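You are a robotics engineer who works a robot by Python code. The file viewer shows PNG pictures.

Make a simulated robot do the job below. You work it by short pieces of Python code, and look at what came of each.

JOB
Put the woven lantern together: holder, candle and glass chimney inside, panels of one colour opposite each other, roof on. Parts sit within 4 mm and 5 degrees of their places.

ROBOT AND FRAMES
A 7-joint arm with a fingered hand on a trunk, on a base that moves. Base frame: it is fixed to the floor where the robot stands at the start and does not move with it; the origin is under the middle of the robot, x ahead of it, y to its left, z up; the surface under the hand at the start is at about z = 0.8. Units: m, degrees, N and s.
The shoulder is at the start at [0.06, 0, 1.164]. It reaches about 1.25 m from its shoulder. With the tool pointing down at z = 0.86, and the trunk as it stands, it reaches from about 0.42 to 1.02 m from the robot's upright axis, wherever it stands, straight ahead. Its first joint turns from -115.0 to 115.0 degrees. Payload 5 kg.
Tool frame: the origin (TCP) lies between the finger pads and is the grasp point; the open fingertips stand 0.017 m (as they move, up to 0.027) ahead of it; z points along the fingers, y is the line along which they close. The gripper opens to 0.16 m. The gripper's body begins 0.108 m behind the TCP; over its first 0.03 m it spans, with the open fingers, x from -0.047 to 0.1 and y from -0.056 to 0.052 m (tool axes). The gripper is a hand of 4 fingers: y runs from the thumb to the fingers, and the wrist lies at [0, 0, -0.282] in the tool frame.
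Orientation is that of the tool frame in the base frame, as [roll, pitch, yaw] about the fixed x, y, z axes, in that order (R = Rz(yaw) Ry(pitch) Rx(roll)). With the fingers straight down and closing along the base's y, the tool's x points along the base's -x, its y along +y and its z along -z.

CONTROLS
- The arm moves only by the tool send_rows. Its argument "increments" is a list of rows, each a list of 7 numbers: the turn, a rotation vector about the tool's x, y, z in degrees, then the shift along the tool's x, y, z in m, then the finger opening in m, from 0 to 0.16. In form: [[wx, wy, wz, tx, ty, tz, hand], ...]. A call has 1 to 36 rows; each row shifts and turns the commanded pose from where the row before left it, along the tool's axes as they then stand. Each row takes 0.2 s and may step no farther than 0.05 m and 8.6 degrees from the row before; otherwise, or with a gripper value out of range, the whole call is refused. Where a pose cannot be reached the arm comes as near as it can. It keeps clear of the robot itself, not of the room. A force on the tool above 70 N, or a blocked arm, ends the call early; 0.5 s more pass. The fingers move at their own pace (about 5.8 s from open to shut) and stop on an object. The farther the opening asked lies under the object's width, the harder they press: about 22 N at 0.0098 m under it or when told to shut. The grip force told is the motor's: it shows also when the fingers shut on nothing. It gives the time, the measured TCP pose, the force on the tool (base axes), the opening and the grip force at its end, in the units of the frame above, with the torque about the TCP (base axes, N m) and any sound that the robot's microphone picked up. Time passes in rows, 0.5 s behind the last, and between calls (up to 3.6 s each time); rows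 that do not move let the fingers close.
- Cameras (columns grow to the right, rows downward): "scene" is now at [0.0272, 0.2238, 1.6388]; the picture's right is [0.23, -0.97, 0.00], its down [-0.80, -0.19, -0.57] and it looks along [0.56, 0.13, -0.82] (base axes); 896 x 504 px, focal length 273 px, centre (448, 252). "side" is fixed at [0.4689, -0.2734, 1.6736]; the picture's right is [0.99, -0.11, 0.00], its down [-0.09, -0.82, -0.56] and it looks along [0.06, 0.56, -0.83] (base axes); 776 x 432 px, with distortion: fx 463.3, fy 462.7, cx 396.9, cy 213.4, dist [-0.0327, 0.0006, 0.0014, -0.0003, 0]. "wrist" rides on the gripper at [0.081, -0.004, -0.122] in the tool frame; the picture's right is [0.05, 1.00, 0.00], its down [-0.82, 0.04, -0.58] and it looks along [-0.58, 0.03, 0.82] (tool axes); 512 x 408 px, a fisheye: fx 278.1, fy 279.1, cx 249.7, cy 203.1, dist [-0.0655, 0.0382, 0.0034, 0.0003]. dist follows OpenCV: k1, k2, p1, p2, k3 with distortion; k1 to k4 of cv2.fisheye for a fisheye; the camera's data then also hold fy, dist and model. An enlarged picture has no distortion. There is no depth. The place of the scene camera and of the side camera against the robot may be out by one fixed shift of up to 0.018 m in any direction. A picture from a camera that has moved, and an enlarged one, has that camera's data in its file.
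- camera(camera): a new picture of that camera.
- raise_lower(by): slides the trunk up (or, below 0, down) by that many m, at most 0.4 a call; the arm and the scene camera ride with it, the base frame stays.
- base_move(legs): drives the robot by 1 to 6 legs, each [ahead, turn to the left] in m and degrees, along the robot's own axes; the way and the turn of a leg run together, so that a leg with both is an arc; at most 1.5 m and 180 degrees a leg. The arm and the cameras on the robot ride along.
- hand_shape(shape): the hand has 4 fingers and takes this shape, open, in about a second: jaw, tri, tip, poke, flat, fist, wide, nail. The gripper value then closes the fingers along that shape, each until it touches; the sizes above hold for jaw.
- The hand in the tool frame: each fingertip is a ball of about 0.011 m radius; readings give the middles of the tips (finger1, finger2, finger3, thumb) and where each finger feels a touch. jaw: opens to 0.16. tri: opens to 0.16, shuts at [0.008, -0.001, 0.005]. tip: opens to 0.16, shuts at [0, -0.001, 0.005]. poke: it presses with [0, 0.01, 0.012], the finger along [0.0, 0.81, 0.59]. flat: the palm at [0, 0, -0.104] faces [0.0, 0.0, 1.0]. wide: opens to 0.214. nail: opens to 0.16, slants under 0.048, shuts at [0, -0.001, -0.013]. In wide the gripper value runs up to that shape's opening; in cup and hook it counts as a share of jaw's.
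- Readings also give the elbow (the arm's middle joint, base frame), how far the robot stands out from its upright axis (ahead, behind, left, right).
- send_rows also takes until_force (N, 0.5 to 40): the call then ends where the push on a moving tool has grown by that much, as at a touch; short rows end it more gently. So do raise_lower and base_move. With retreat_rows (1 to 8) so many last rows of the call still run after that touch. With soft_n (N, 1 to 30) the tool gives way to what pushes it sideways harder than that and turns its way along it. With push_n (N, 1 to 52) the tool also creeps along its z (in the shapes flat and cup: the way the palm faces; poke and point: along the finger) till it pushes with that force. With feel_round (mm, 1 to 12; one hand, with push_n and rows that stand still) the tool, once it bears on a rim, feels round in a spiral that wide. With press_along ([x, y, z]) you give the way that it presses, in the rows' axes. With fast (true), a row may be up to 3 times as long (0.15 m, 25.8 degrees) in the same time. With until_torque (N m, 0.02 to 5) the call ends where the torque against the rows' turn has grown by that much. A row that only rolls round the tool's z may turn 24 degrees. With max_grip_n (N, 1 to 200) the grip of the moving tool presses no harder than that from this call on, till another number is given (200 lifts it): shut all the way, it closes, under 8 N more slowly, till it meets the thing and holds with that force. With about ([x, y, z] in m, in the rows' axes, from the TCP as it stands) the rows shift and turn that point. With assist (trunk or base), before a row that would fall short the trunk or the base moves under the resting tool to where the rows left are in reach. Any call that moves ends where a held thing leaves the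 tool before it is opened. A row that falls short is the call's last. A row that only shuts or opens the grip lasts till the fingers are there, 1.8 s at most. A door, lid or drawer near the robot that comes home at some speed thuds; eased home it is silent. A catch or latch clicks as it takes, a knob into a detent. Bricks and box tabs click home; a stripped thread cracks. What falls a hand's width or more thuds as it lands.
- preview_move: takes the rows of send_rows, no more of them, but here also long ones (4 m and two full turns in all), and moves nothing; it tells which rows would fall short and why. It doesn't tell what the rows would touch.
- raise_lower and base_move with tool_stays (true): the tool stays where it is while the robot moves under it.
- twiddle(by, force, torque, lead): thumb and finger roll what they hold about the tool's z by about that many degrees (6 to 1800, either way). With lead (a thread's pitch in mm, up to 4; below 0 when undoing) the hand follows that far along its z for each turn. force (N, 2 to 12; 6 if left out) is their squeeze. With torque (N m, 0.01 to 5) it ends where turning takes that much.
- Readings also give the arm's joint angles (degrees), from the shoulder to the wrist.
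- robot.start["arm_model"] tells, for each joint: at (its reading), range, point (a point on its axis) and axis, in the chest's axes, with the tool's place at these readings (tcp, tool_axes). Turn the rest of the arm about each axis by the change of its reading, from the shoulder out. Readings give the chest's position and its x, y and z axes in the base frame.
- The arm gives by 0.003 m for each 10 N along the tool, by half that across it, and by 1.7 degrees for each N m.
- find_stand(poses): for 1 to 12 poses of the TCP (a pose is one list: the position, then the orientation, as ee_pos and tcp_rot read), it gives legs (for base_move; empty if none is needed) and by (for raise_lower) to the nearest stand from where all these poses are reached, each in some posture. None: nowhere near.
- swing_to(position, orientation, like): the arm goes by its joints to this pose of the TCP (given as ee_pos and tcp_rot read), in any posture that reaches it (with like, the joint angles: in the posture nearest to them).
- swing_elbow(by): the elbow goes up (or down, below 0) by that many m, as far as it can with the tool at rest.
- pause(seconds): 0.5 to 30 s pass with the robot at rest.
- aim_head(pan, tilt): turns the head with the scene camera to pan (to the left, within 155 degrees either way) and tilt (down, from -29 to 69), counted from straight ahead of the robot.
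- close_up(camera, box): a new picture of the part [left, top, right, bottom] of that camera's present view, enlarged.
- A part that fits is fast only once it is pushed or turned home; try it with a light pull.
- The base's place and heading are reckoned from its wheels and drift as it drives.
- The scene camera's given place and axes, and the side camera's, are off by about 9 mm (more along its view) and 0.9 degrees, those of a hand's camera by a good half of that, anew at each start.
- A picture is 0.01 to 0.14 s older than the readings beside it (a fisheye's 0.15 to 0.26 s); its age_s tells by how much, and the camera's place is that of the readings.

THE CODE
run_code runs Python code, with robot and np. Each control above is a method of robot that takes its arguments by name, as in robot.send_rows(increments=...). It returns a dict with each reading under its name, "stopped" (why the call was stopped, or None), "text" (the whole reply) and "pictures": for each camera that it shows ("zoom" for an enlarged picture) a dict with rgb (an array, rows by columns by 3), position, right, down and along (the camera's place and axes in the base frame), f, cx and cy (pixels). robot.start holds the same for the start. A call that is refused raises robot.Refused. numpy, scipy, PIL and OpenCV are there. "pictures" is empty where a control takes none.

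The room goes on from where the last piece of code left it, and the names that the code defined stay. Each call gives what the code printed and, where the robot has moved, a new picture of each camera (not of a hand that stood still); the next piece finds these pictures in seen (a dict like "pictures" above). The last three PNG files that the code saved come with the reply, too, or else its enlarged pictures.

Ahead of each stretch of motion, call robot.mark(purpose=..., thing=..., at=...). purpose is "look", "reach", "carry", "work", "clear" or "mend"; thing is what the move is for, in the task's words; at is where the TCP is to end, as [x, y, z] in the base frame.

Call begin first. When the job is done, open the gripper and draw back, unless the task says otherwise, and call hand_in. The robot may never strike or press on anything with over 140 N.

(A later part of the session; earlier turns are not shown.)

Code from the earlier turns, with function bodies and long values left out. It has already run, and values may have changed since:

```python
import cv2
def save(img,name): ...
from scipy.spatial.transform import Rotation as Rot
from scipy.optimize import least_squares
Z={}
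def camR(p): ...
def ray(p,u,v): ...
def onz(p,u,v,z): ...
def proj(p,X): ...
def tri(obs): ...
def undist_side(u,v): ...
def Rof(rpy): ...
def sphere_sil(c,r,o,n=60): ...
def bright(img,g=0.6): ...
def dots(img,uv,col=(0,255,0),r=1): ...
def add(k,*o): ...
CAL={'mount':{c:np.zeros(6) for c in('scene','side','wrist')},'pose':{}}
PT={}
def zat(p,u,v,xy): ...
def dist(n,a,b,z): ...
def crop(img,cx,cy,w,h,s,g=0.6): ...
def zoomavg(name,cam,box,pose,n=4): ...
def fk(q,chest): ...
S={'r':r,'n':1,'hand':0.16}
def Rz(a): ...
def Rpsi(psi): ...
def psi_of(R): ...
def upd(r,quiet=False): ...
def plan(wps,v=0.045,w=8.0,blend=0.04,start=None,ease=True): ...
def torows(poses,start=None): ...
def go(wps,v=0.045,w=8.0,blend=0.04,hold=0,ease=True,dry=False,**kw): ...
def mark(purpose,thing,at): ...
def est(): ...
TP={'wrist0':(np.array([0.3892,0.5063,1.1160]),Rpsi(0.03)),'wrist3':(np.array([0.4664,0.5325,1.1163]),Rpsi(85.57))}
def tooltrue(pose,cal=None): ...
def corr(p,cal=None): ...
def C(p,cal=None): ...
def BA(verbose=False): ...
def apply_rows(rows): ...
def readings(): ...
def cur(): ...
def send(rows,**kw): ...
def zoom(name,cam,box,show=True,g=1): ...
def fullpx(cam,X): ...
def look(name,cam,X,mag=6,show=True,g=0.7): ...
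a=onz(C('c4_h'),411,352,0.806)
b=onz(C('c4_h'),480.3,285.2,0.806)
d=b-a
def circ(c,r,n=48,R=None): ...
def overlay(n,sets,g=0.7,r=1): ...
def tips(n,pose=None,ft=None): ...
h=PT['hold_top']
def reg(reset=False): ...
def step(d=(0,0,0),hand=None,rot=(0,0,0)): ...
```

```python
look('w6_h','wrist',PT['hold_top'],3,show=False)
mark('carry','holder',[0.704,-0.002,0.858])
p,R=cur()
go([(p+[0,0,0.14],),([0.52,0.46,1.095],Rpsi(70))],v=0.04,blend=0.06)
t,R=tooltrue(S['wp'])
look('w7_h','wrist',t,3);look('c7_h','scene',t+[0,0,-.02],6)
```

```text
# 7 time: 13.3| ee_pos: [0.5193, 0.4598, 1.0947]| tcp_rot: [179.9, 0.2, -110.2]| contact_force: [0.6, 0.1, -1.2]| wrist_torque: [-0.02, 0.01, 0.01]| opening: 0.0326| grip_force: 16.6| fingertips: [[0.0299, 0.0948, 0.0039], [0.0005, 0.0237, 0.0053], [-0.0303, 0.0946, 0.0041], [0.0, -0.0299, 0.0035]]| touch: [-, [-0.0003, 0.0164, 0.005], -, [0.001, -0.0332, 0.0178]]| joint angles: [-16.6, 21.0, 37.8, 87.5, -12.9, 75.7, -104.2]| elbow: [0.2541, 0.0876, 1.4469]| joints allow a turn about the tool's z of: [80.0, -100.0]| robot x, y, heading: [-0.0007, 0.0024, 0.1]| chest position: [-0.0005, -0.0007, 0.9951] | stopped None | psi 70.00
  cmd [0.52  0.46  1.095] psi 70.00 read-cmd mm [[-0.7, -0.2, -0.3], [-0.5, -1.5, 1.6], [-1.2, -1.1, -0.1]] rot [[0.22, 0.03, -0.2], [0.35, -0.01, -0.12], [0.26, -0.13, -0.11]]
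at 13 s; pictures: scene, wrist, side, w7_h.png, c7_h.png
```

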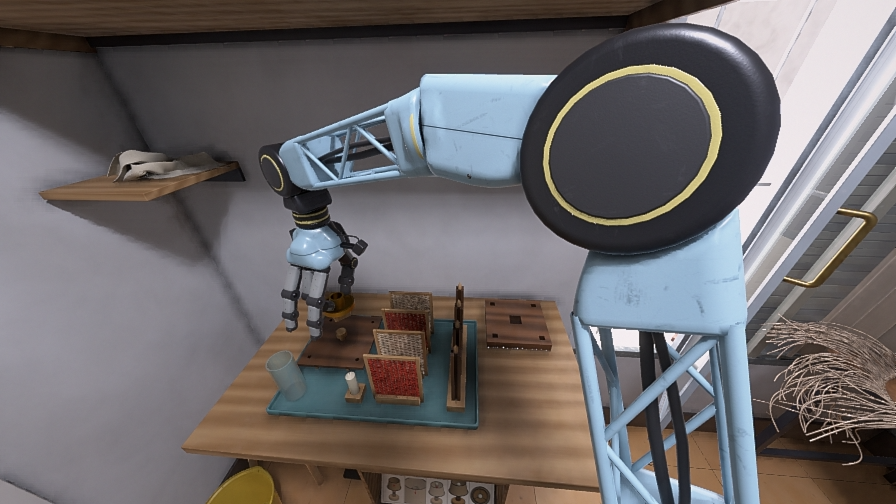

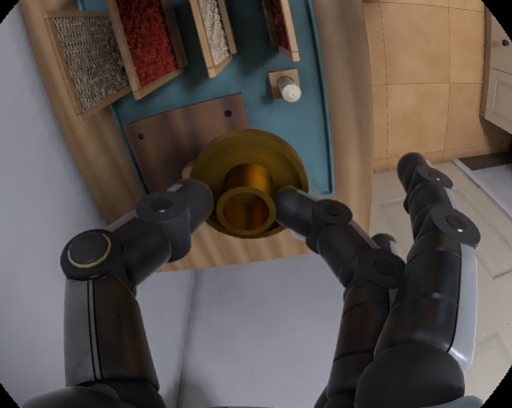

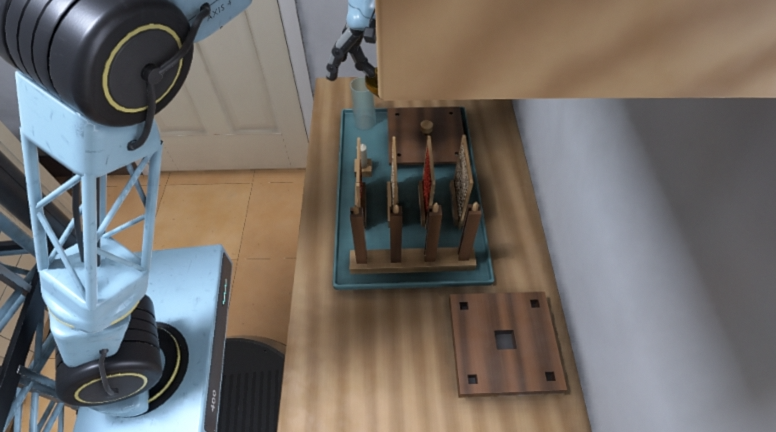

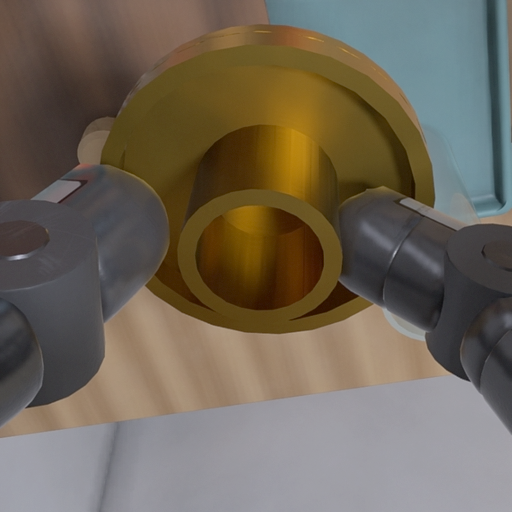

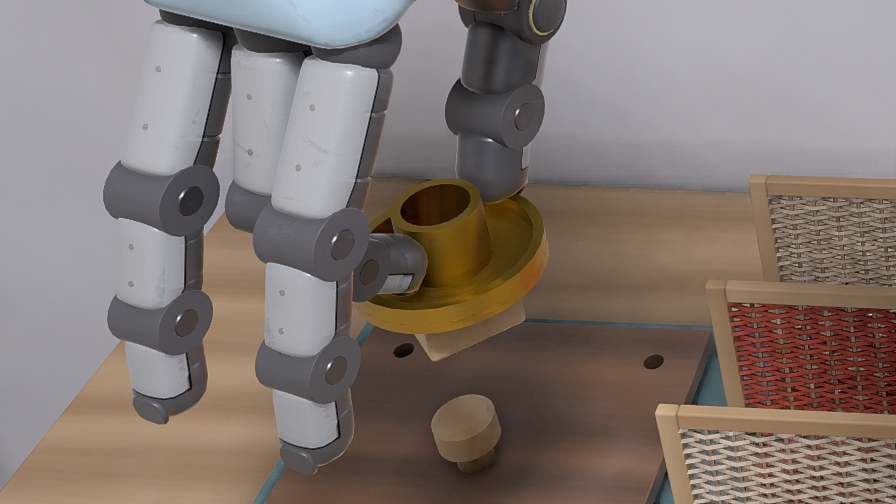

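```python
from scipy.ndimage import map_coordinates, gaussian_filter
def prep(p,s=1.0):
    if '_L' not in p: p['_L']=np.stack([gaussian_filter(np.sqrt(np.asarray(p['rgb'],float)[...,c]+4),s) for c in range(3)])
    return p['_L']
def edgefit(curves,x0,sig,ks=(10,6,3,3),thr=0.05,verbose=True):
    """curves(x)-> list of (picname, Nx3 polyline). sig: prior sigmas about x0"""
    x0=np.array(x0,float);x=x0.copy();sig=np.array(sig,float);Cs={}
    def cam(n):
        if n not in Cs: c=C(n);Cs[n]=(c['position'],camR(c),c['f'],np.array([c['cx'],c['cy']]))
        return Cs[n]
    def pr(n,X): o,R,f,c=cam(n);q=(X-o)@R.T;return f*q[:,:2]/q[:,2:]+c
    for k in ks:
        M=[]
        for n,X in curves(x):
            uv=pr(n,X);t=np.gradient(uv,axis=0);t/=np.linalg.norm(t,axis=1,keepdims=True)+1e-9;nr=np.c_[-t[:,1],t[:,0]]
            L=prep(Z[n]);s=np.arange(-k-1,k+1.01,0.25)
            G=0
            for a in (-1.5,0,1.5):
                Q=uv[:,None]+s[None,:,None]*nr[:,None]+a*t[:,None]
                G=G+np.stack([map_coordinates(L[c],[Q[...,1],Q[...,0]],order=1,mode='nearest') for c in range(3)])/3
            g=np.linalg.norm(gaussian_filter(G,(0,0,2),order=(0,0,1)),axis=0)*4
            gw=g*np.exp(-0.5*(s/(1.0*k))**2);pk=np.zeros_like(g,bool);pk[:,1:-1]=(g[:,1:-1]>=g[:,2:])&(g[:,1:-1]>g[:,:-2])
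            j=np.argmax(gw*pk,1);gm=(g*pk)[np.arange(len(j)),j]
            H,W=L.shape[1:];ok=(gm>thr)&(uv[:,0]>2)&(uv[:,0]<W-3)&(uv[:,1]>2)&(uv[:,1]<H-3)
            M.append((uv+s[j][:,None]*nr,nr,ok*np.minimum(1,gm/(3*thr))))
        def res(x):
            return np.concatenate([((pr(n,X)-m[0])*m[1]).sum(1)*m[2] for (n,X),m in zip(curves(x),M)]+[(x-x0)/sig])
        so=least_squares(res,x,loss='cauchy',f_scale=max(0.7,k/5),x_scale=sig);x=so.x
    r=res(x)[:-len(x)];w=np.concatenate([m[2] for m in M])
    if verbose: print('  edgefit n',len(w),'used',(w>0).sum(),'inl',((np.abs(r)<1)&(w>0)).sum(),'med',np.median(np.abs(r[w>0])).round(2))
    return x
def showfit(curves,x,g=0.7,r=0.8):
    cs=curves(x);ns=list(dict.fromkeys(n for n,_ in cs));return [overlay(n,[np.vstack([X for m,X in cs if m==n])],g,r) for n in ns]
def seg(a,b,n=12,m=0.08): t=np.linspace(m,1-m,n)[:,None];return np.array(a,float)*(1-t)+np.array(b,float)*t
def arc(c,r,a0,a1,n=24):
    t=np.radians(np.linspace(a0,a1,n));return np.array(c,float)+np.c_[r*np.cos(t),r*np.sin(t),0*t]
def RV(v): return Rot.from_rotvec(np.radians(v)).as_matrix()
# holder model: origin at cup top centre. x: pos(3) tilt(2) + dims
def holder_curves(n,psi,x):
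    R=RV([x[3],x[4],0])@Rz(psi);ro,ri,Ro,Ri,dz=x[5:10]
    L=[arc([0,0,0],ro,0,350,36),arc([0,0,0],ri,0,350,36),arc([0,0,-dz],Ro,115,245),arc([0,0,-dz],Ro,-45,45),arc([0,0,-dz],Ri,115,245)]
    return [(n,X@R.T+x[:3]) for X in L]
f=lambda x:holder_curves('w6_h',85.5,x)
x6=edgefit(f,[*PT['hold_top'],0,0,.0159,.0123,.035,.0312,.0195],[.003]*3+[.01,.01]+[.0005,.0005,1e-6,.0005,.002]);print(x6)
t6,R6=tooltrue('wrist6');print('in tool',(x6[:3]-t6)@R6)
t,R=tooltrue('wrist7')
f2=lambda x:holder_curves('w7_h',70,x)
x7=edgefit(f2,[*(t+R@((x6[:3]-t6)@R6)),0,0,*x6[5:]],[.003]*3+[5,5]+[1e-6]*5);print(x7,'in tool',(x7[:3]-t)@R,np.array([x7[3],x7[4],0])@R)
save(np.hstack(showfit(f,x6)+showfit(f2,x7)),'a.png')
def sq(s,z,yaw): 
    c=np.array([[1,1,0],[-1,1,0],[-1,-1,0],[1,-1,0]])*s/2+[0,0,z];return c@Rz(yaw).T
def poly(P,n=10): return np.vstack([seg(P[i],P[(i+1)%len(P)],n,0) for i in range(len(P))])
Rh=RV([x7[3],x7[4],0])
save(overlay('c7_h',[np.vstack([X for _,X in f2(x7)]),poly(sq(.035,-.054,-33.7-15.6))@Rh.T+x7[:3]]),'b.png')
```

```text
edgefit n 144 used 134 inl 99 med 0.47
[ 0.465   0.534   0.8598 -0.0001 -0.0002  0.0141  0.0141  0.035   0.0311  0.0164]
in tool [0.0006 0.0013 0.0013]
  edgefit n 144 used 133 inl 101 med 0.47
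[0.5188 0.4588 1.0958 1.7768 2.1854 0.0141 0.0141 0.035  0.0311 0.0164] in tool [ 0.0003  0.0004 -0.0001] [-2.6635 -0.9157  0.0119]
at 13 s; pictures: a.png, b.png
```

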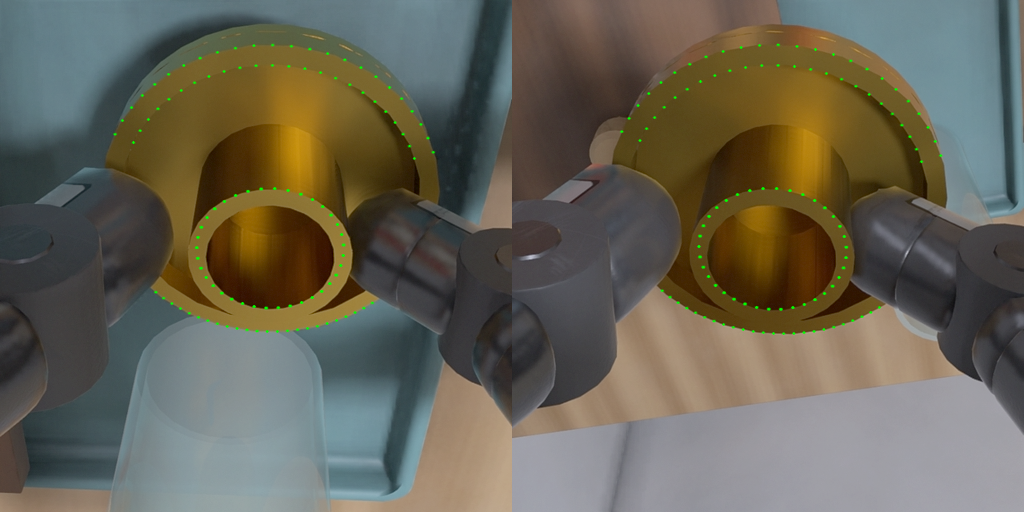

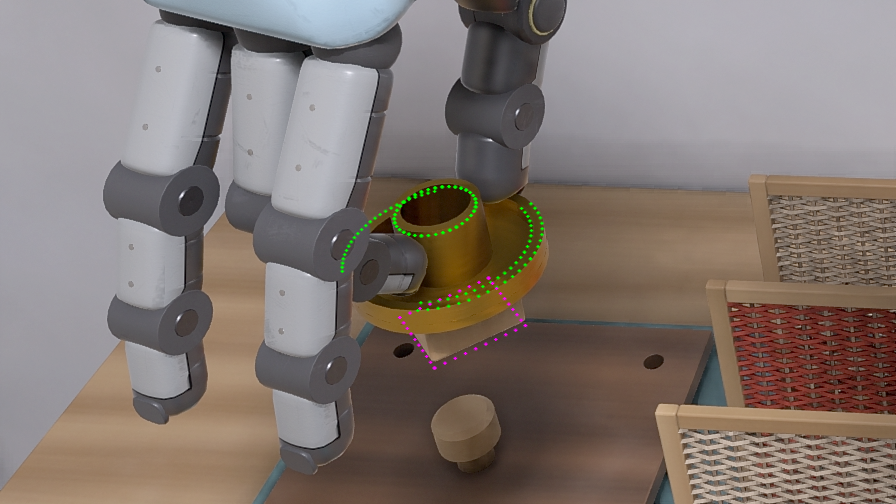

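```python
c=onz(C('w6_h'),270,256,0.8605)
x6=edgefit(f,[*c,0,0,.0159,.0123,.035,.0312,.0195],[.003]*3+[.01,.01]+[.0001,.0001,1e-6,.0002,.002],ks=(5,3,3));print(x6,'in tool',(x6[:3]-t6)@R6)
c=onz(C('w7_h'),260,256,t[2]-((x6[:3]-t6)@R6)[2])
x7=edgefit(f2,[*c,1.7,2.2,*x6[5:]],[.003]*3+[5,5]+[1e-6]*5,ks=(5,3,3));print(x7,'in tool',(x7[:3]-t)@R,np.array([x7[3],x7[4],0])@R)
def f3(x):
    Rr=RV([x[3],x[4],0]);ro,ri,Ro,Ri,dz=x6[5:10];P=sq(x[6],-x[7],x[5])
    L=[arc([0,0,0],ro,0,350,30),arc([0,0,0],ri,0,350,30),arc([0,0,-dz],Ro,-150,-15),arc([0,0,-x[8]],Ro,-170,-60),seg(P[2],P[3]),seg(P[1],P[2]),seg(P[2],P[2]+[0,0,.008],5),seg(P[1],P[1]*.6+P[0]*.4,6)]
    L.pop(4)
    return [('c7_h',X@Rr.T+x[:3]) for X in L]
y7=edgefit(f3,[*x7[:5],-49.3,.035,.053,.031],[.002]*3+[1,1,5,.002,.002,.002],ks=(5,3,3));print(y7)
save(np.hstack(showfit(f,x6)+showfit(f2,x7)),'a.png');save(crop(showfit(f3,y7)[0],450,270,260,200,3,1),'b.png')
```

```text
edgefit n 144 used 139 inl 138 med 0.24
[ 0.465   0.534   0.8624 -0.0001 -0.0002  0.0155  0.0121  0.035   0.0311  0.0191] in tool [ 0.0005  0.0013 -0.0014]
  edgefit n 144 used 139 inl 138 med 0.23
[0.5189 0.4587 1.0985 1.7697 2.2492 0.0155 0.0121 0.035  0.0311 0.0191] in tool [ 0.0004  0.0002 -0.0028] [-2.721  -0.8871  0.0123]
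  edgefit n 131 used 129 inl 114 med 0.22
[  0.5189   0.4581   1.0986   1.6593   2.3889 -50.9387   0.0358   0.0535   0.0302]
at 13 s; pictures: a.png, b.png
```

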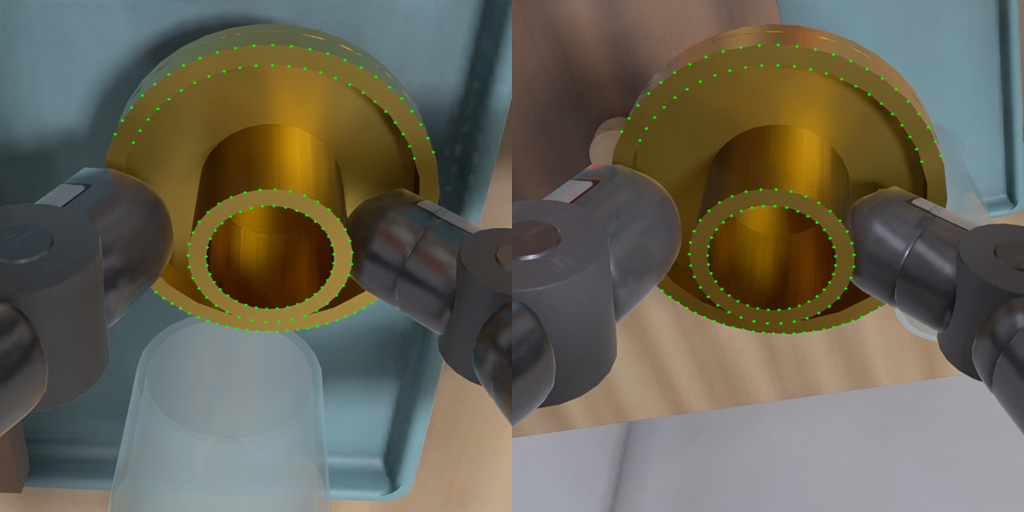

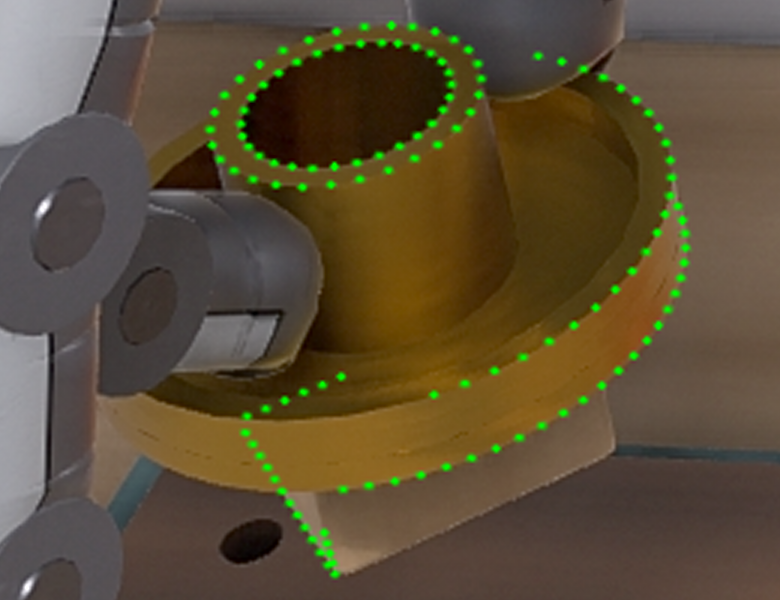

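```python
def inhand(pos,Ro,pose=None):
    t,R=tooltrue(pose or S['wp']); return (np.array(pos)-t)@R,R.T@Ro
def toolfor(H,pos,Ro):
    R=Ro@H[1].T; return np.array(pos)-R@H[0],R
BY=np.degrees(np.arctan2(*(PT['h_pp']+PT['h_pm']-PT['h_mp']-PT['h_mm'])[1::-1]));print(BY)
Hh=inhand(x7[:3],RV([x7[3],x7[4],0])@Rz(-50.0))
pg,Rg=toolfor(Hh,[*PT['h_c'][:2],0.895],Rz(BY-90));print(pg,psi_of(Rg))
wps=[([0.70,0.0,1.095],Rg),(pg,Rg)]
go(wps,blend=0.05,dry=True)
go(wps,blend=0.05,v=0.042)
t,R=tooltrue(S['wp'])
look('w8_h','wrist',t,3,show=False);look('w8_b','wrist',PT['h_c'],1.5);look('c8_h','scene',PT['h_c']+[0,0,.02],6);look('s8_h','side',PT['h_c']+[0,0,.02],6)
```

```text
-4.373168945102674
[ 0.7048 -0.0026  0.8922] 25.507525558949474
18 rows every row is in reach
fingertips at the last pose, as now bent (base frame): [[0.636, 0.07, 0.883], [0.694, 0.019, 0.885], [0.691, 0.096, 0.882], [0.717, -0.03, 0.888]]
# 8 time: 17.6| ee_pos: [0.7054, -0.0037, 0.8907]| tcp_rot: [-177.4, -0.5, -154.5]| contact_force: [-0.2, 0.4, -1.8]| wrist_torque: [0.02, 0.02, -0.01]| opening: 0.0314| grip_force: 15.5| fingertips: [[0.0296, 0.0944, 0.0051], [0.0002, 0.0249, 0.0061], [-0.0303, 0.0946, 0.0041], [-0.0005, -0.0296, 0.0039]]| touch: [-, [-0.0016, 0.0175, 0.0057], -, [0.0015, -0.0327, 0.0179]]| joint angles: [11.9, 26.4, 16.4, 103.0, -12.7, 51.7, -104.7]| elbow: [0.3194, -0.0433, 1.4229]| joints allow a turn about the tool's z of: [220.0, -70.0]| robot x, y, heading: [-0.0007, 0.0024, 0.1]| chest position: [-0.0004, -0.0009, 0.9951] | stopped None | psi 25.51
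  cmd [ 0.7048 -0.0026  0.8922] psi 25.51 read-cmd mm [[0.6, -1.1, -1.5], [-0.3, -2.3, -0.5], [-0.0, 0.1, -1.9]] rot [[0.1, -0.07, 0.02], [-0.02, -0.06, -0.05], [-0.03, -0.13, -0.01]]
at 18 s; pictures: scene, wrist, side, w8_b.png, c8_h.png, s8_h.png
```

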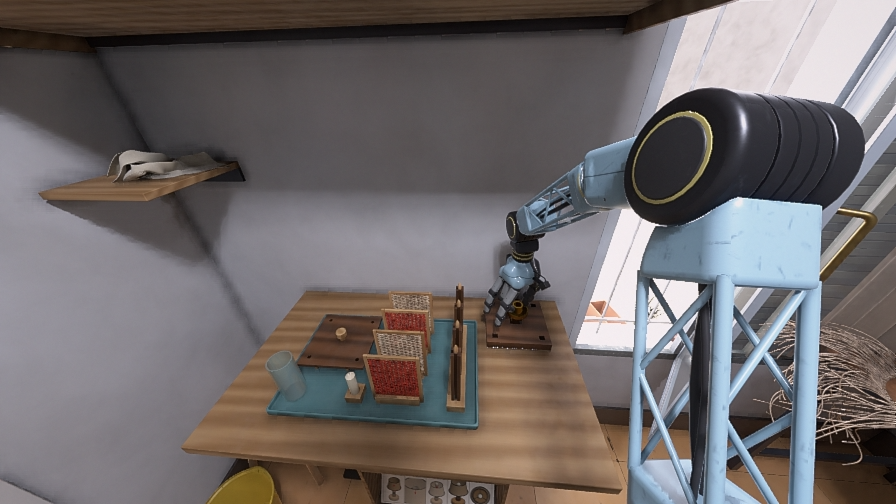

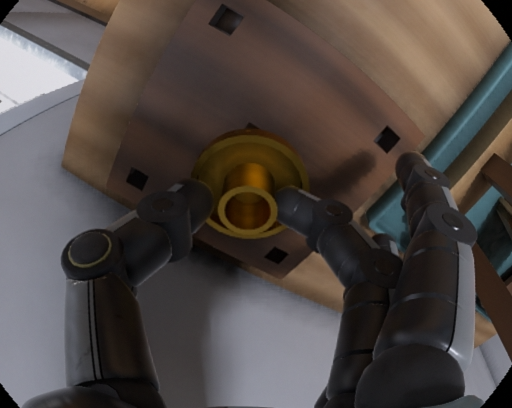

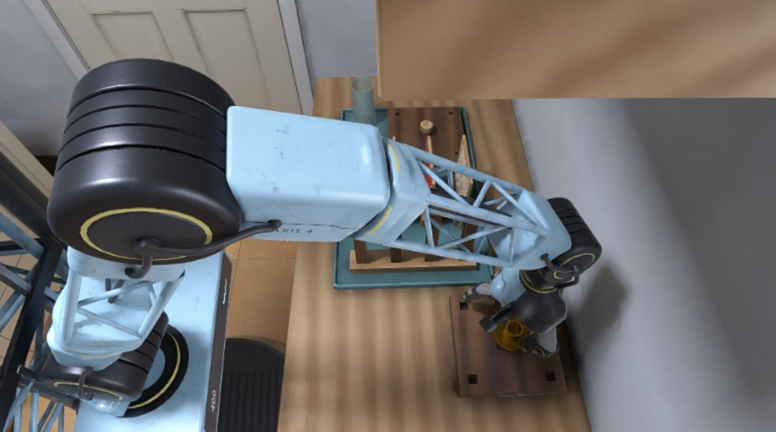

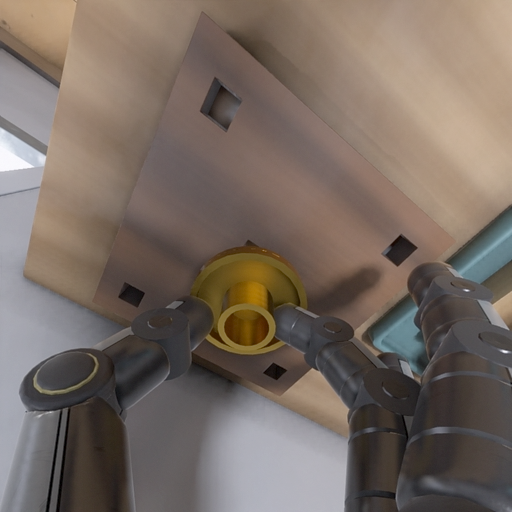

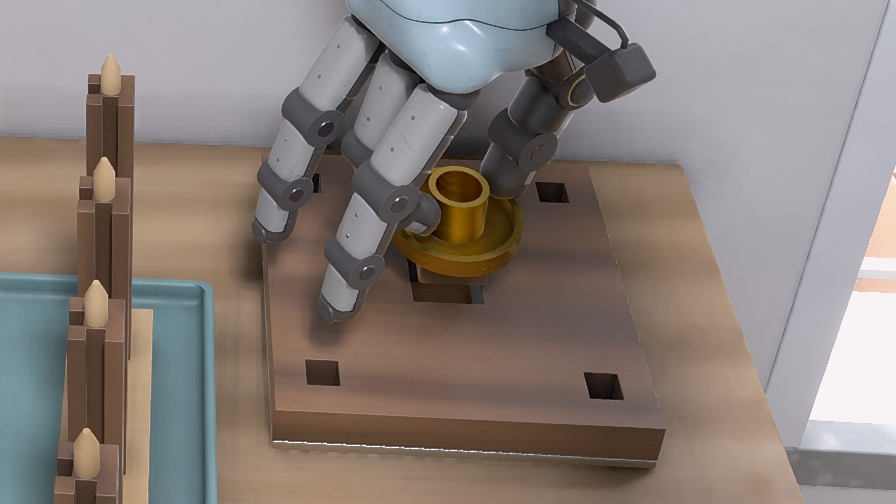

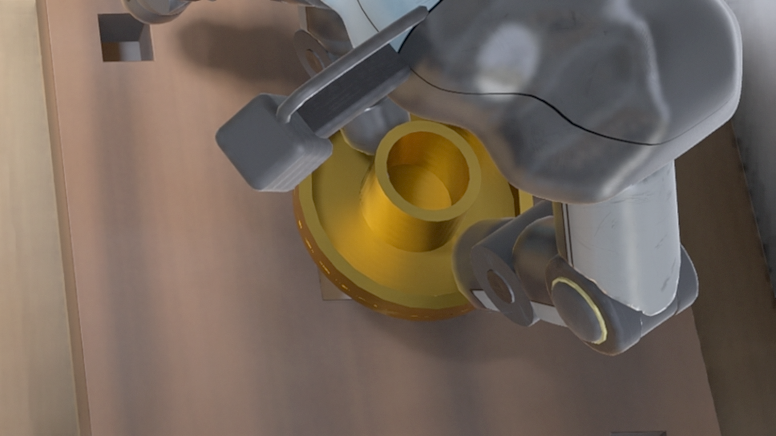

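```python
HK={'pp':(1,1),'mp':(-1,1),'mm':(-1,-1),'pm':(1,-1)}
def sqsegs(P,n=6,m=0.15): return [seg(P[i],P[(i+1)%4],n,m) for i in range(4)]
def base_segs(b,holes=('pp','mp','mm','pm'),sock=True,outline=(0,1,2,3)):
    L=[sqsegs(sq(b[4],0,0),24,.04)[i] for i in outline]
    for k in holes: L+=sqsegs(sq(b[6],0,0)+[HK[k][0]*b[5]/2,HK[k][1]*b[5]/2,0])
    if sock: L+=sqsegs(sq(b[7],0,0),8)
    return [X@Rz(b[3]).T+b[:3] for X in L]
fb=lambda b:[(n,X) for n in('s_base1','s_base2','c_base') for X in base_segs(b)]
B=edgefit(fb,[*PT['h_c'],BY,.191,.141,.017,.0377],[.002]*3+[1,.002,.002,.001,.001],ks=(4,3,3));print(B)
def localize(pics,segs,sp=0.002,sr=0.15,ks=(8,5,3,3),about=None):
    pose=Z[pics[0]]['pose']
    c0=tooltrue(pose)[0] if pose in TP else C(pics[0])['position']
    f=lambda x:[(n,(X-c0-x[:3])@RV(x[3:])+c0) for n in pics for X in segs]
    x=edgefit(f,np.zeros(6),[sp/2]*3+[sr/2]*3,ks=ks)
    q=CAL['pose'].get(pose,np.zeros(6)); CAL['pose'][pose]=np.r_[q[:3]+x[:3],(Rot.from_rotvec(np.radians(x[3:]))*Rot.from_rotvec(q[3:])).as_rotvec()]
    print('  loc',pose,CAL['pose'][pose][:3]*1000,np.degrees(CAL['pose'][pose][3:]))
for k in HK: look('w8_'+k,'wrist',PT['h_'+k],4,show=False)
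localize(['w8_pp','w8_mp','w8_mm','w8_pm'],base_segs(B,sock=False),ks=(12,8,5,3,3))
Z['c8_h']['pose']='scene8';CAL['pose']['scene8']=CAL['pose']['scene4'].copy()
localize(['c8_h'],base_segs(B,holes=('mp','mm','pm'),sock=False),sp=0.0005,sr=0.1,ks=(4,3))
t,R=tooltrue('wrist8');print(t)
def hold_all(x,pics):
    Rr=RV([x[3],x[4],0]);ro,ri,Ro,Ri,dz=x6[5:10];P=sq(.0358,-.0535,x[5]);out=[]
    for n in pics:
        L=[arc([0,0,0],ro,0,350,30),arc([0,0,0],ri,0,350,30)]
        if n[0]=='w': L+=[arc([0,0,-dz],Ro,140,270),arc([0,0,-dz],Ri,140,270),arc([0,0,-dz],Ro,-20,70)]
        if n[0]=='c': L+=[arc([0,0,-dz],Ro,130,300),arc([0,0,-.0302],Ro,120,240),seg(P[1],P[2],16),seg(P[2],P[2]+[0,0,.008],4),seg(P[1],P[1]+[0,0,.008],4)]
        if n[0]=='s': L+=[arc([0,0,-dz],Ro,170,290),arc([0,0,-dz],Ri,170,290),arc([0,0,-.0302],Ro,170,290)]
        out+=[(n,X@Rr.T+x[:3]) for X in L]
    return out
def tilt(Ro): z=Ro[:,2];return np.degrees([-z[1],z[0]])
x0=[*(t+R@Hh[0]),*tilt(R@Hh[1]),B[3]]
xw=edgefit(lambda x:hold_all(x,['w8_h']),x0,[.003]*3+[3,3,3],ks=(8,5,3,3));print(xw)
ff=lambda x:hold_all(x,['w8_h','c8_h','s8_h'])
x8=edgefit(ff,xw,[.003]*3+[3,3,3],ks=(4,3,3));print(x8,'peg bottom - socket',x8[:3]+RV([x8[3],x8[4],0])@[0,0,-.0535]-B[:3])
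ims=showfit(lambda x:ff(x)+[(n,X) for n in('c8_h','s8_h','w8_h') for X in base_segs(B)],x8)
save(np.hstack([ims[0]]+[overlay('w8_'+k,[np.vstack(base_segs(B))]) for k in('mm','pm')]),'a.png');save(crop(ims[1],460,270,400,300,2.5,1),'b.png');save(ims[2],'c.png')
```

```text
edgefit n 672 used 484 inl 467 med 0.24
[ 0.7041 -0.0024  0.8265 -4.3487  0.1911  0.141   0.0169  0.0375]
  edgefit n 768 used 174 inl 140 med 0.29
  loc wrist8 [ 2.8633 -0.7506 -1.4691] [-0.1798 -0.114   0.0905]
  edgefit n 168 used 165 inl 149 med 0.25
  loc scene8 [-0.0474  0.1782 -0.2112] [ 0.0154  0.0413 -0.0362]
[ 0.7076 -0.0047  0.8896]
  edgefit n 132 used 132 inl 129 med 0.24
[ 0.7067 -0.0038  0.892  -0.8796 -0.7881 -4.3487]
  edgefit n 396 used 395 inl 260 med 0.52
[ 0.7075 -0.004   0.8898 -0.1022 -1.8661 -5.4068] peg bottom - socket [ 0.0051 -0.0017  0.0099]
at 18 s; pictures: a.png, b.png, c.png
```

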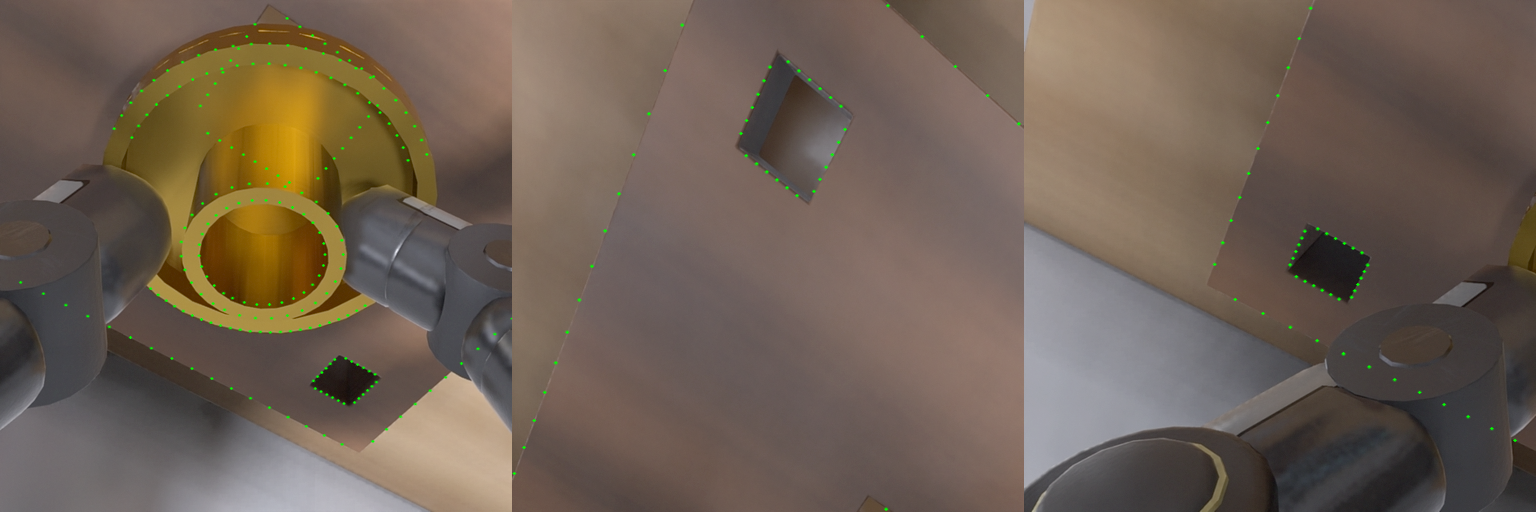

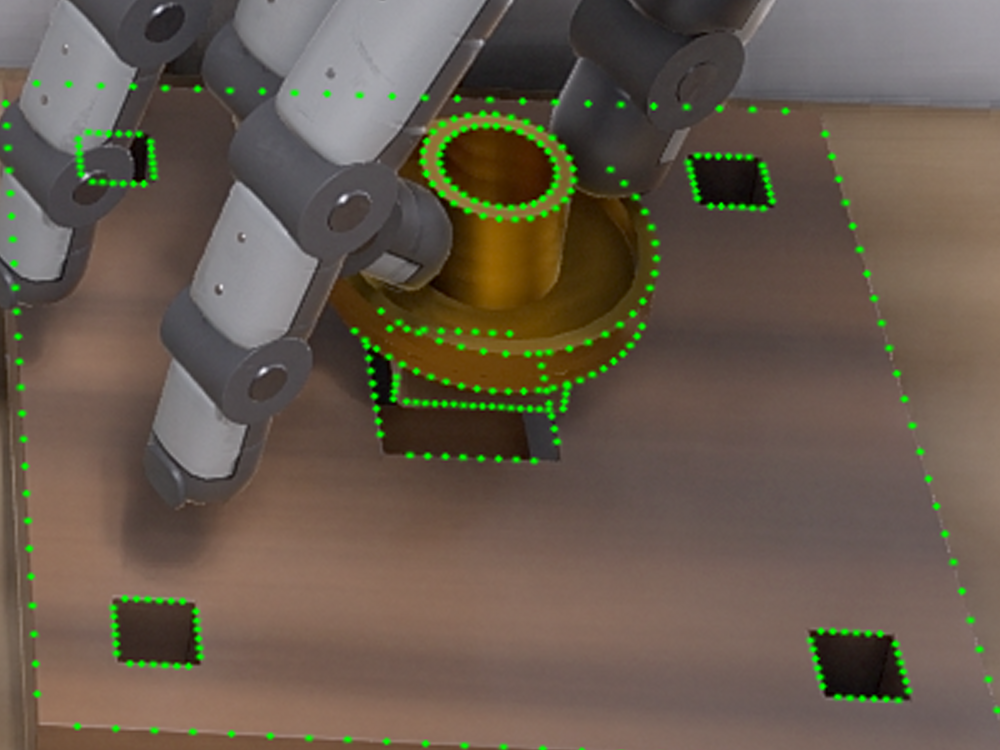

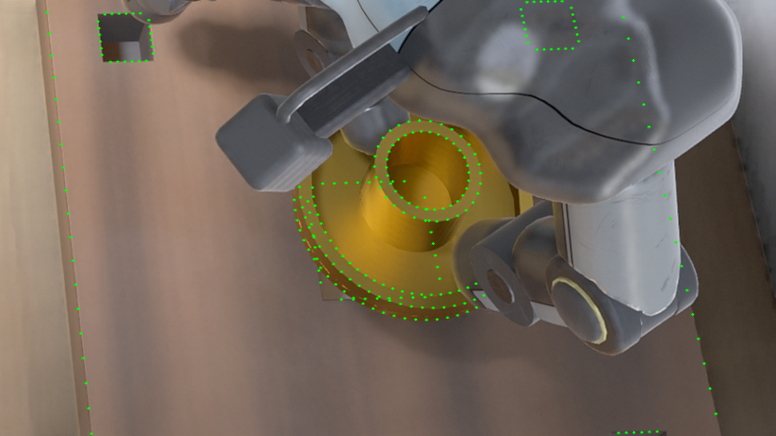

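```python
ims=[]
for k in HK:
    p=look('w8_'+k,'wrist',PT['h_'+k],6,show=False); ims.append(overlay('w8_'+k,[np.vstack(base_segs(B))],r=0.7))
save(np.vstack([np.hstack(ims[:2]),np.hstack(ims[2:])]),'a.png')
xs=edgefit(lambda x:hold_all(x,['c8_h','s8_h']),x8,[.003]*3+[3,3,3],ks=(4,3,3));print(xs)
```

```text
edgefit n 264 used 264 inl 249 med 0.25
[ 0.7077 -0.004   0.8895 -0.6969 -0.4755 -7.1375]
at 18 s; pictures: a.png
```

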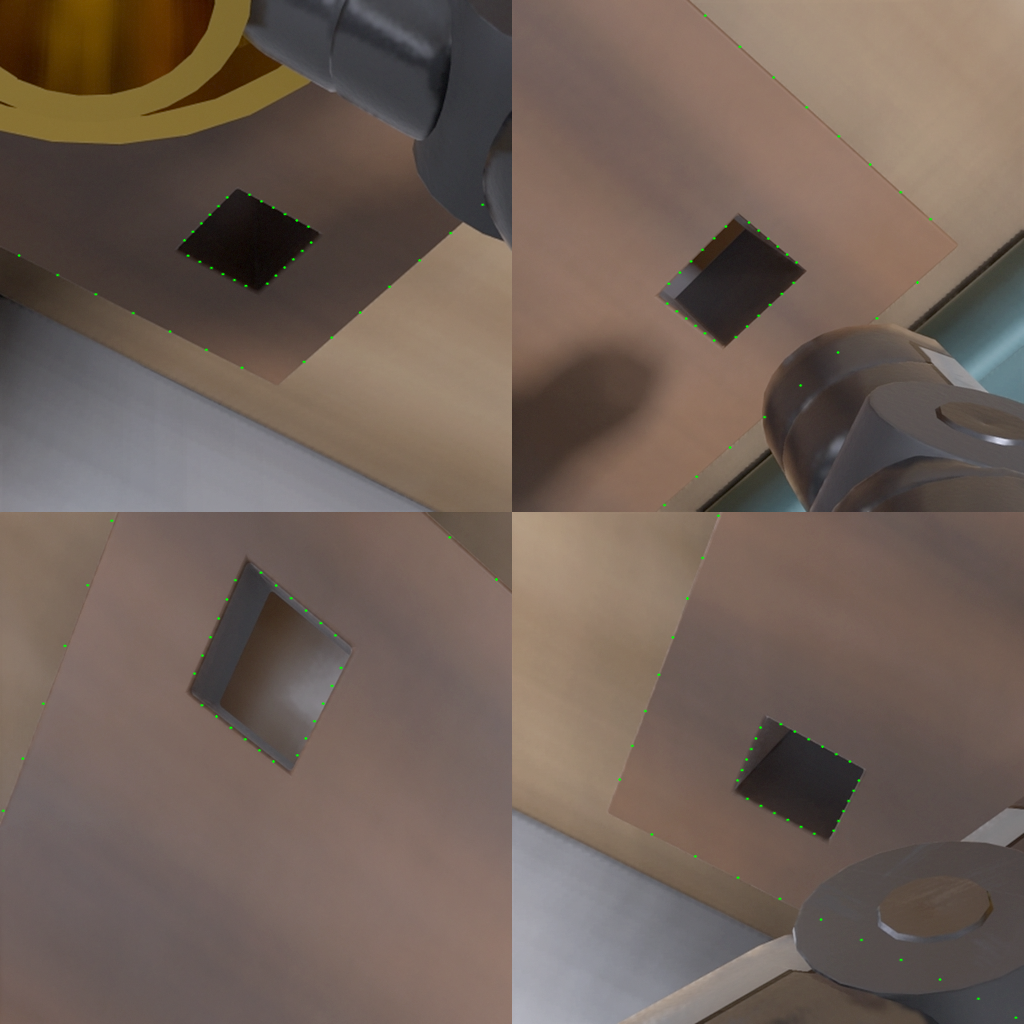

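```python
def bpt(name,b=None):
    b=B if b is None else b
    if name=='h_c': return b[:3].copy()
    s=HK[name[2:]];w_=b[5] if name[0]=='h' else b[4]
    return Rz(b[3])@[s[0]*w_/2,s[1]*w_/2,0]+b[:3]
for k in HK:
    add('h_'+k,('w8_'+k,*proj(C('w8_'+k),bpt('h_'+k))),('c8_h',*proj(C('c8_h'),bpt('h_'+k))))
add('cup8',('w8_h',*proj(C('w8_h'),xw[:3])),('c8_h',*proj(C('c8_h'),xs[:3])),('s8_h',*proj(C('s8_h'),xs[:3])))
BA(['hold_top','wick','chim_top','h_c','tip1','tip4','knob','p1L','cup8'])
B=edgefit(fb,[*PT['h_c'],B[3],.191,.141,.017,.0377],[.002]*3+[1,.002,.002,.001,.001],ks=(4,3,3));print(B)
def hold_s(x,pics):
    return [(n,(X-x[:3])*x[6]+x[:3]) for n,X in hold_all(x,pics)]
ff=lambda x:hold_s(x,['w8_h','c8_h','s8_h'])
x8=edgefit(ff,[*PT['cup8'],-.8,-.6,-5,1.015],[.003]*3+[3,3,3,.02],ks=(4,3,3));print(x8,'peg bottom - socket',x8[:3]+RV([x8[3],x8[4],0])@[0,0,-.0535]-B[:3])
S['sp']='scene8'
u,v=fullpx('scene',B[:3])[0]
p=zoomavg('c8_p','scene',[u-22,v-15,u+22,v+10],'scene8',5)
save(bright(p['rgb'],.45),'a.png')
```

```text
cost 62.633122183321724 rms 0.8211525072427013
  big ('cb1', 'c_small', array([-4.2506,  0.9929]))
  big ('hold_rim', 's_small', array([-0.1222,  5.2142]))
  big ('hold_rim', 'w3_h', array([0.9671, 3.4406]))
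  big ('f3', 'w0_f', array([-1.4515, -4.0021]))
  big ('cb1', 'c1_c', array([-3.1769, -1.0525]))
scene [-2.019  12.1223 14.9156] [-0.0153  0.6681 -0.9416]
side [-4.6896  1.2605 -1.1456] [-0.5625 -0.2154 -0.0208]
wrist [ 1.6309 -6.5013 -0.3653] [-0.4747 -0.0591  0.5086]
scene0 [ 1.1487 -0.0761 -0.5257] [ 0.0569 -0.0295  0.0221]
scene1 [-0.5125  0.1696  0.0525] [ 0.0002  0.0013 -0.0054]
scene4 [-0.3012  0.1671 -0.0503] [-0.0165  0.014  -0.0075]
scene8 [-0.1519 -0.0446  0.0042] [-0.0019  0.0249 -0.0233]
wrist0 [0.3628 0.4151 0.0591] [-0.0142 -0.0059  0.0535]
wrist3 [-1.0516 -0.5286  0.3717] [-0.0515  0.0331 -0.3847]
wrist4 [0.1186 0.0299 0.3934] [ 0.0051 -0.0008  0.067 ]
wrist8 [ 0.5075 -0.1408 -0.3205] [ 0.0001 -0.0353  0.026 ]
hold_top [0.4668 0.534  0.8613]
wick [0.4659 0.4552 0.9045]
chim_top [0.4801 0.622  0.9314]
h_c [ 0.7015 -0.0014  0.8281]
tip1 [0.446  0.1985 1.0217]
tip4 [0.656  0.1823 1.0216]
knob [0.6303 0.5391 0.8633]
p1L [0.4618 0.4032 0.9729]
cup8 [ 0.7048 -0.003   0.892 ]
  edgefit n 672 used 484 inl 471 med 0.25
[ 0.7013 -0.0014  0.8283 -4.498   0.1903  0.1405  0.0168  0.0373]
  edgefit n 396 used 396 inl 344 med 0.48
[ 0.705  -0.0028  0.8917 -0.4716 -0.8957 -5.6856  1.0087] peg bottom - socket [ 0.0046 -0.0019  0.0099]
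at 18 s; pictures: a.png
```

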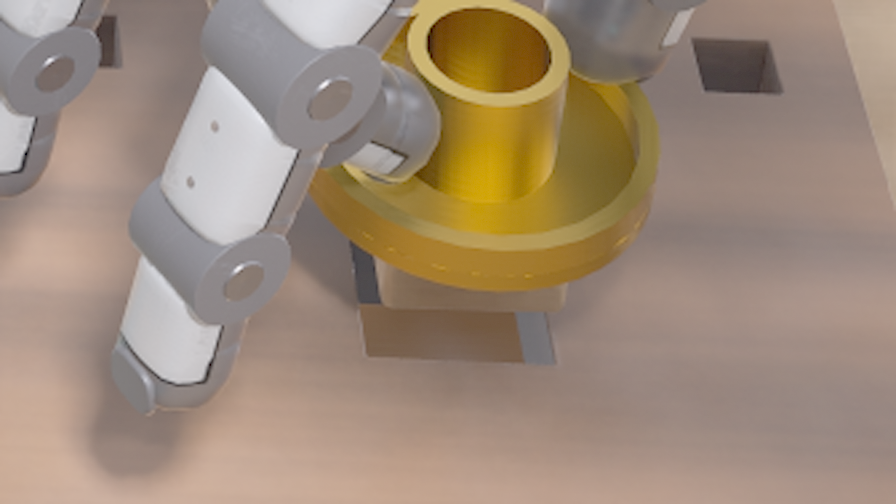

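```python
def enh(im,lo=1,hi=99):
    im=np.asarray(im,float);a,b=np.percentile(im,lo,axis=(0,1)),np.percentile(im,hi,axis=(0,1));return np.clip((im-a)/(b-a)*255,0,255).astype(np.uint8)
p=Z['c8_p'];im=p['rgb'][270:380,340:590]
save(cv2.resize(enh(im),None,fx=4,fy=4,interpolation=cv2.INTER_CUBIC),'a.png')
L=prep(p,1.5)
for (v0,v1,z) in ((298,322,0.838),(345,375,B[2])):
    us=np.arange(390,556,10);vs=[]
    for u in us:
        g=np.linalg.norm(np.gradient(L[:,v0:v1,u-4:u+5].mean(2),axis=1),axis=0);j=g.argmax();vs.append(v0+j+0.5*(g[j-1]-g[j+1])/(g[j-1]-2*g[j]+g[j+1]))
    P=np.array([onz(C(p),u,v,z) for u,v in zip(us,vs)]);print(np.round(vs,1),-np.degrees(np.arctan(np.polyfit(P[:,1],P[:,0],1)[0])))
```

```text
[307.  308.5 308.7 309.  309.  309.  309.3 309.6 310.1 310.7 311.4 311.5 311.6 311.2 311.4 311.5 311.8] -3.221318442395064
[356.8 357.4 358.  358.8 359.2 359.4 359.6 359.9 361.  361.6 361.8 362.  362.2 362.7 363.4 364.6 364.6] -4.7124488123455865
at 18 s; pictures: a.png
```

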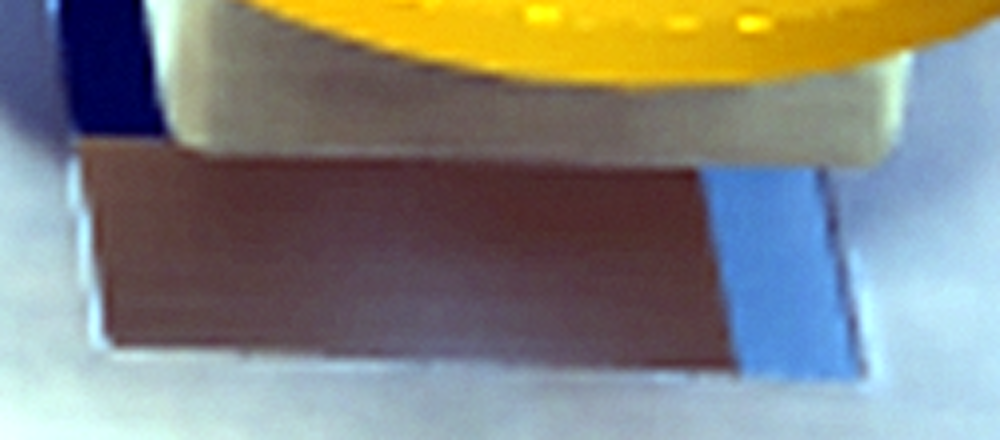

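```python
def rel(pos,Ro,pos2,Ro2):
    """commanded pose that takes the held thing from (pos,Ro) to (pos2,Ro2)"""
    t,R=tooltrue(S['wp']);D=Ro2@Ro.T;t2=np.array(pos2)+D@(t-pos);p,Rc=cur()
    return p+t2-t,D@Rc
pg,Rg=rel(x8[:3],RV([-.55,-.7,0])@Rz(-3.7),[*B[:2],0.8865],Rz(B[3]))
mark('carry','holder',pg-[0,0,.028])
rows=torows(plan([(pg,Rg)],v=0.004,ease=False))+torows(plan([(pg-[0,0,.032],Rg)],v=0.004,ease=False,start=(pg,Rg)),start=(pg,Rg))
send(rows,until_force=6)
look('c9_h','scene',B[:3]+[0,0,.02],6);look('s9_h','side',B[:3]+[0,0,.02],6)
```

```text
# 9 time: 20.2| ee_pos: [0.701, -0.0009, 0.8573]| tcp_rot: [-178.2, -0.8, -155.2]| contact_force: [0.2, -0.5, 0.3]| wrist_torque: [-0.02, 0.02, 0.0]| opening: 0.0314| grip_force: 13.6| fingertips: [[0.0296, 0.0944, 0.0051], [-0.0002, 0.0228, 0.0049], [-0.0303, 0.0946, 0.0041], [-0.0004, -0.0299, 0.0037]]| touch: [-, [-0.0011, 0.016, 0.0057], -, [0.0011, -0.0334, 0.0191]]| joint angles: [11.8, 28.6, 16.2, 104.3, -12.8, 49.0, -103.7]| elbow: [0.3341, -0.0446, 1.4124]| joints allow a turn about the tool's z of: [210.0, -80.0]| robot x, y, heading: [-0.0007, 0.0024, 0.1]| chest position: [-0.0003, -0.0009, 0.995]| stopped in row 10: the force on the tool changed by as much as was asked; the commanded pose now lies on the row's line, as far along as the tool got | stopped stopped in row 10: the force on the tool changed by as much as was asked; the commanded pose now lies on the row's line, as far along as the tool got | psi 24.73
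  cmd [ 0.7007 -0.0015  0.858 ] psi 24.79 read-cmd mm [[0.3, 0.6, -0.7], [0.1, -0.8, 0.6], [-0.4, 1.0, -0.4]] rot [[0.0, -0.09, 0.04], [0.03, 0.08, -0.06], [-0.04, -0.02, 0.03]]
at 20 s; pictures: scene, wrist, side, c9_h.png, s9_h.png
```

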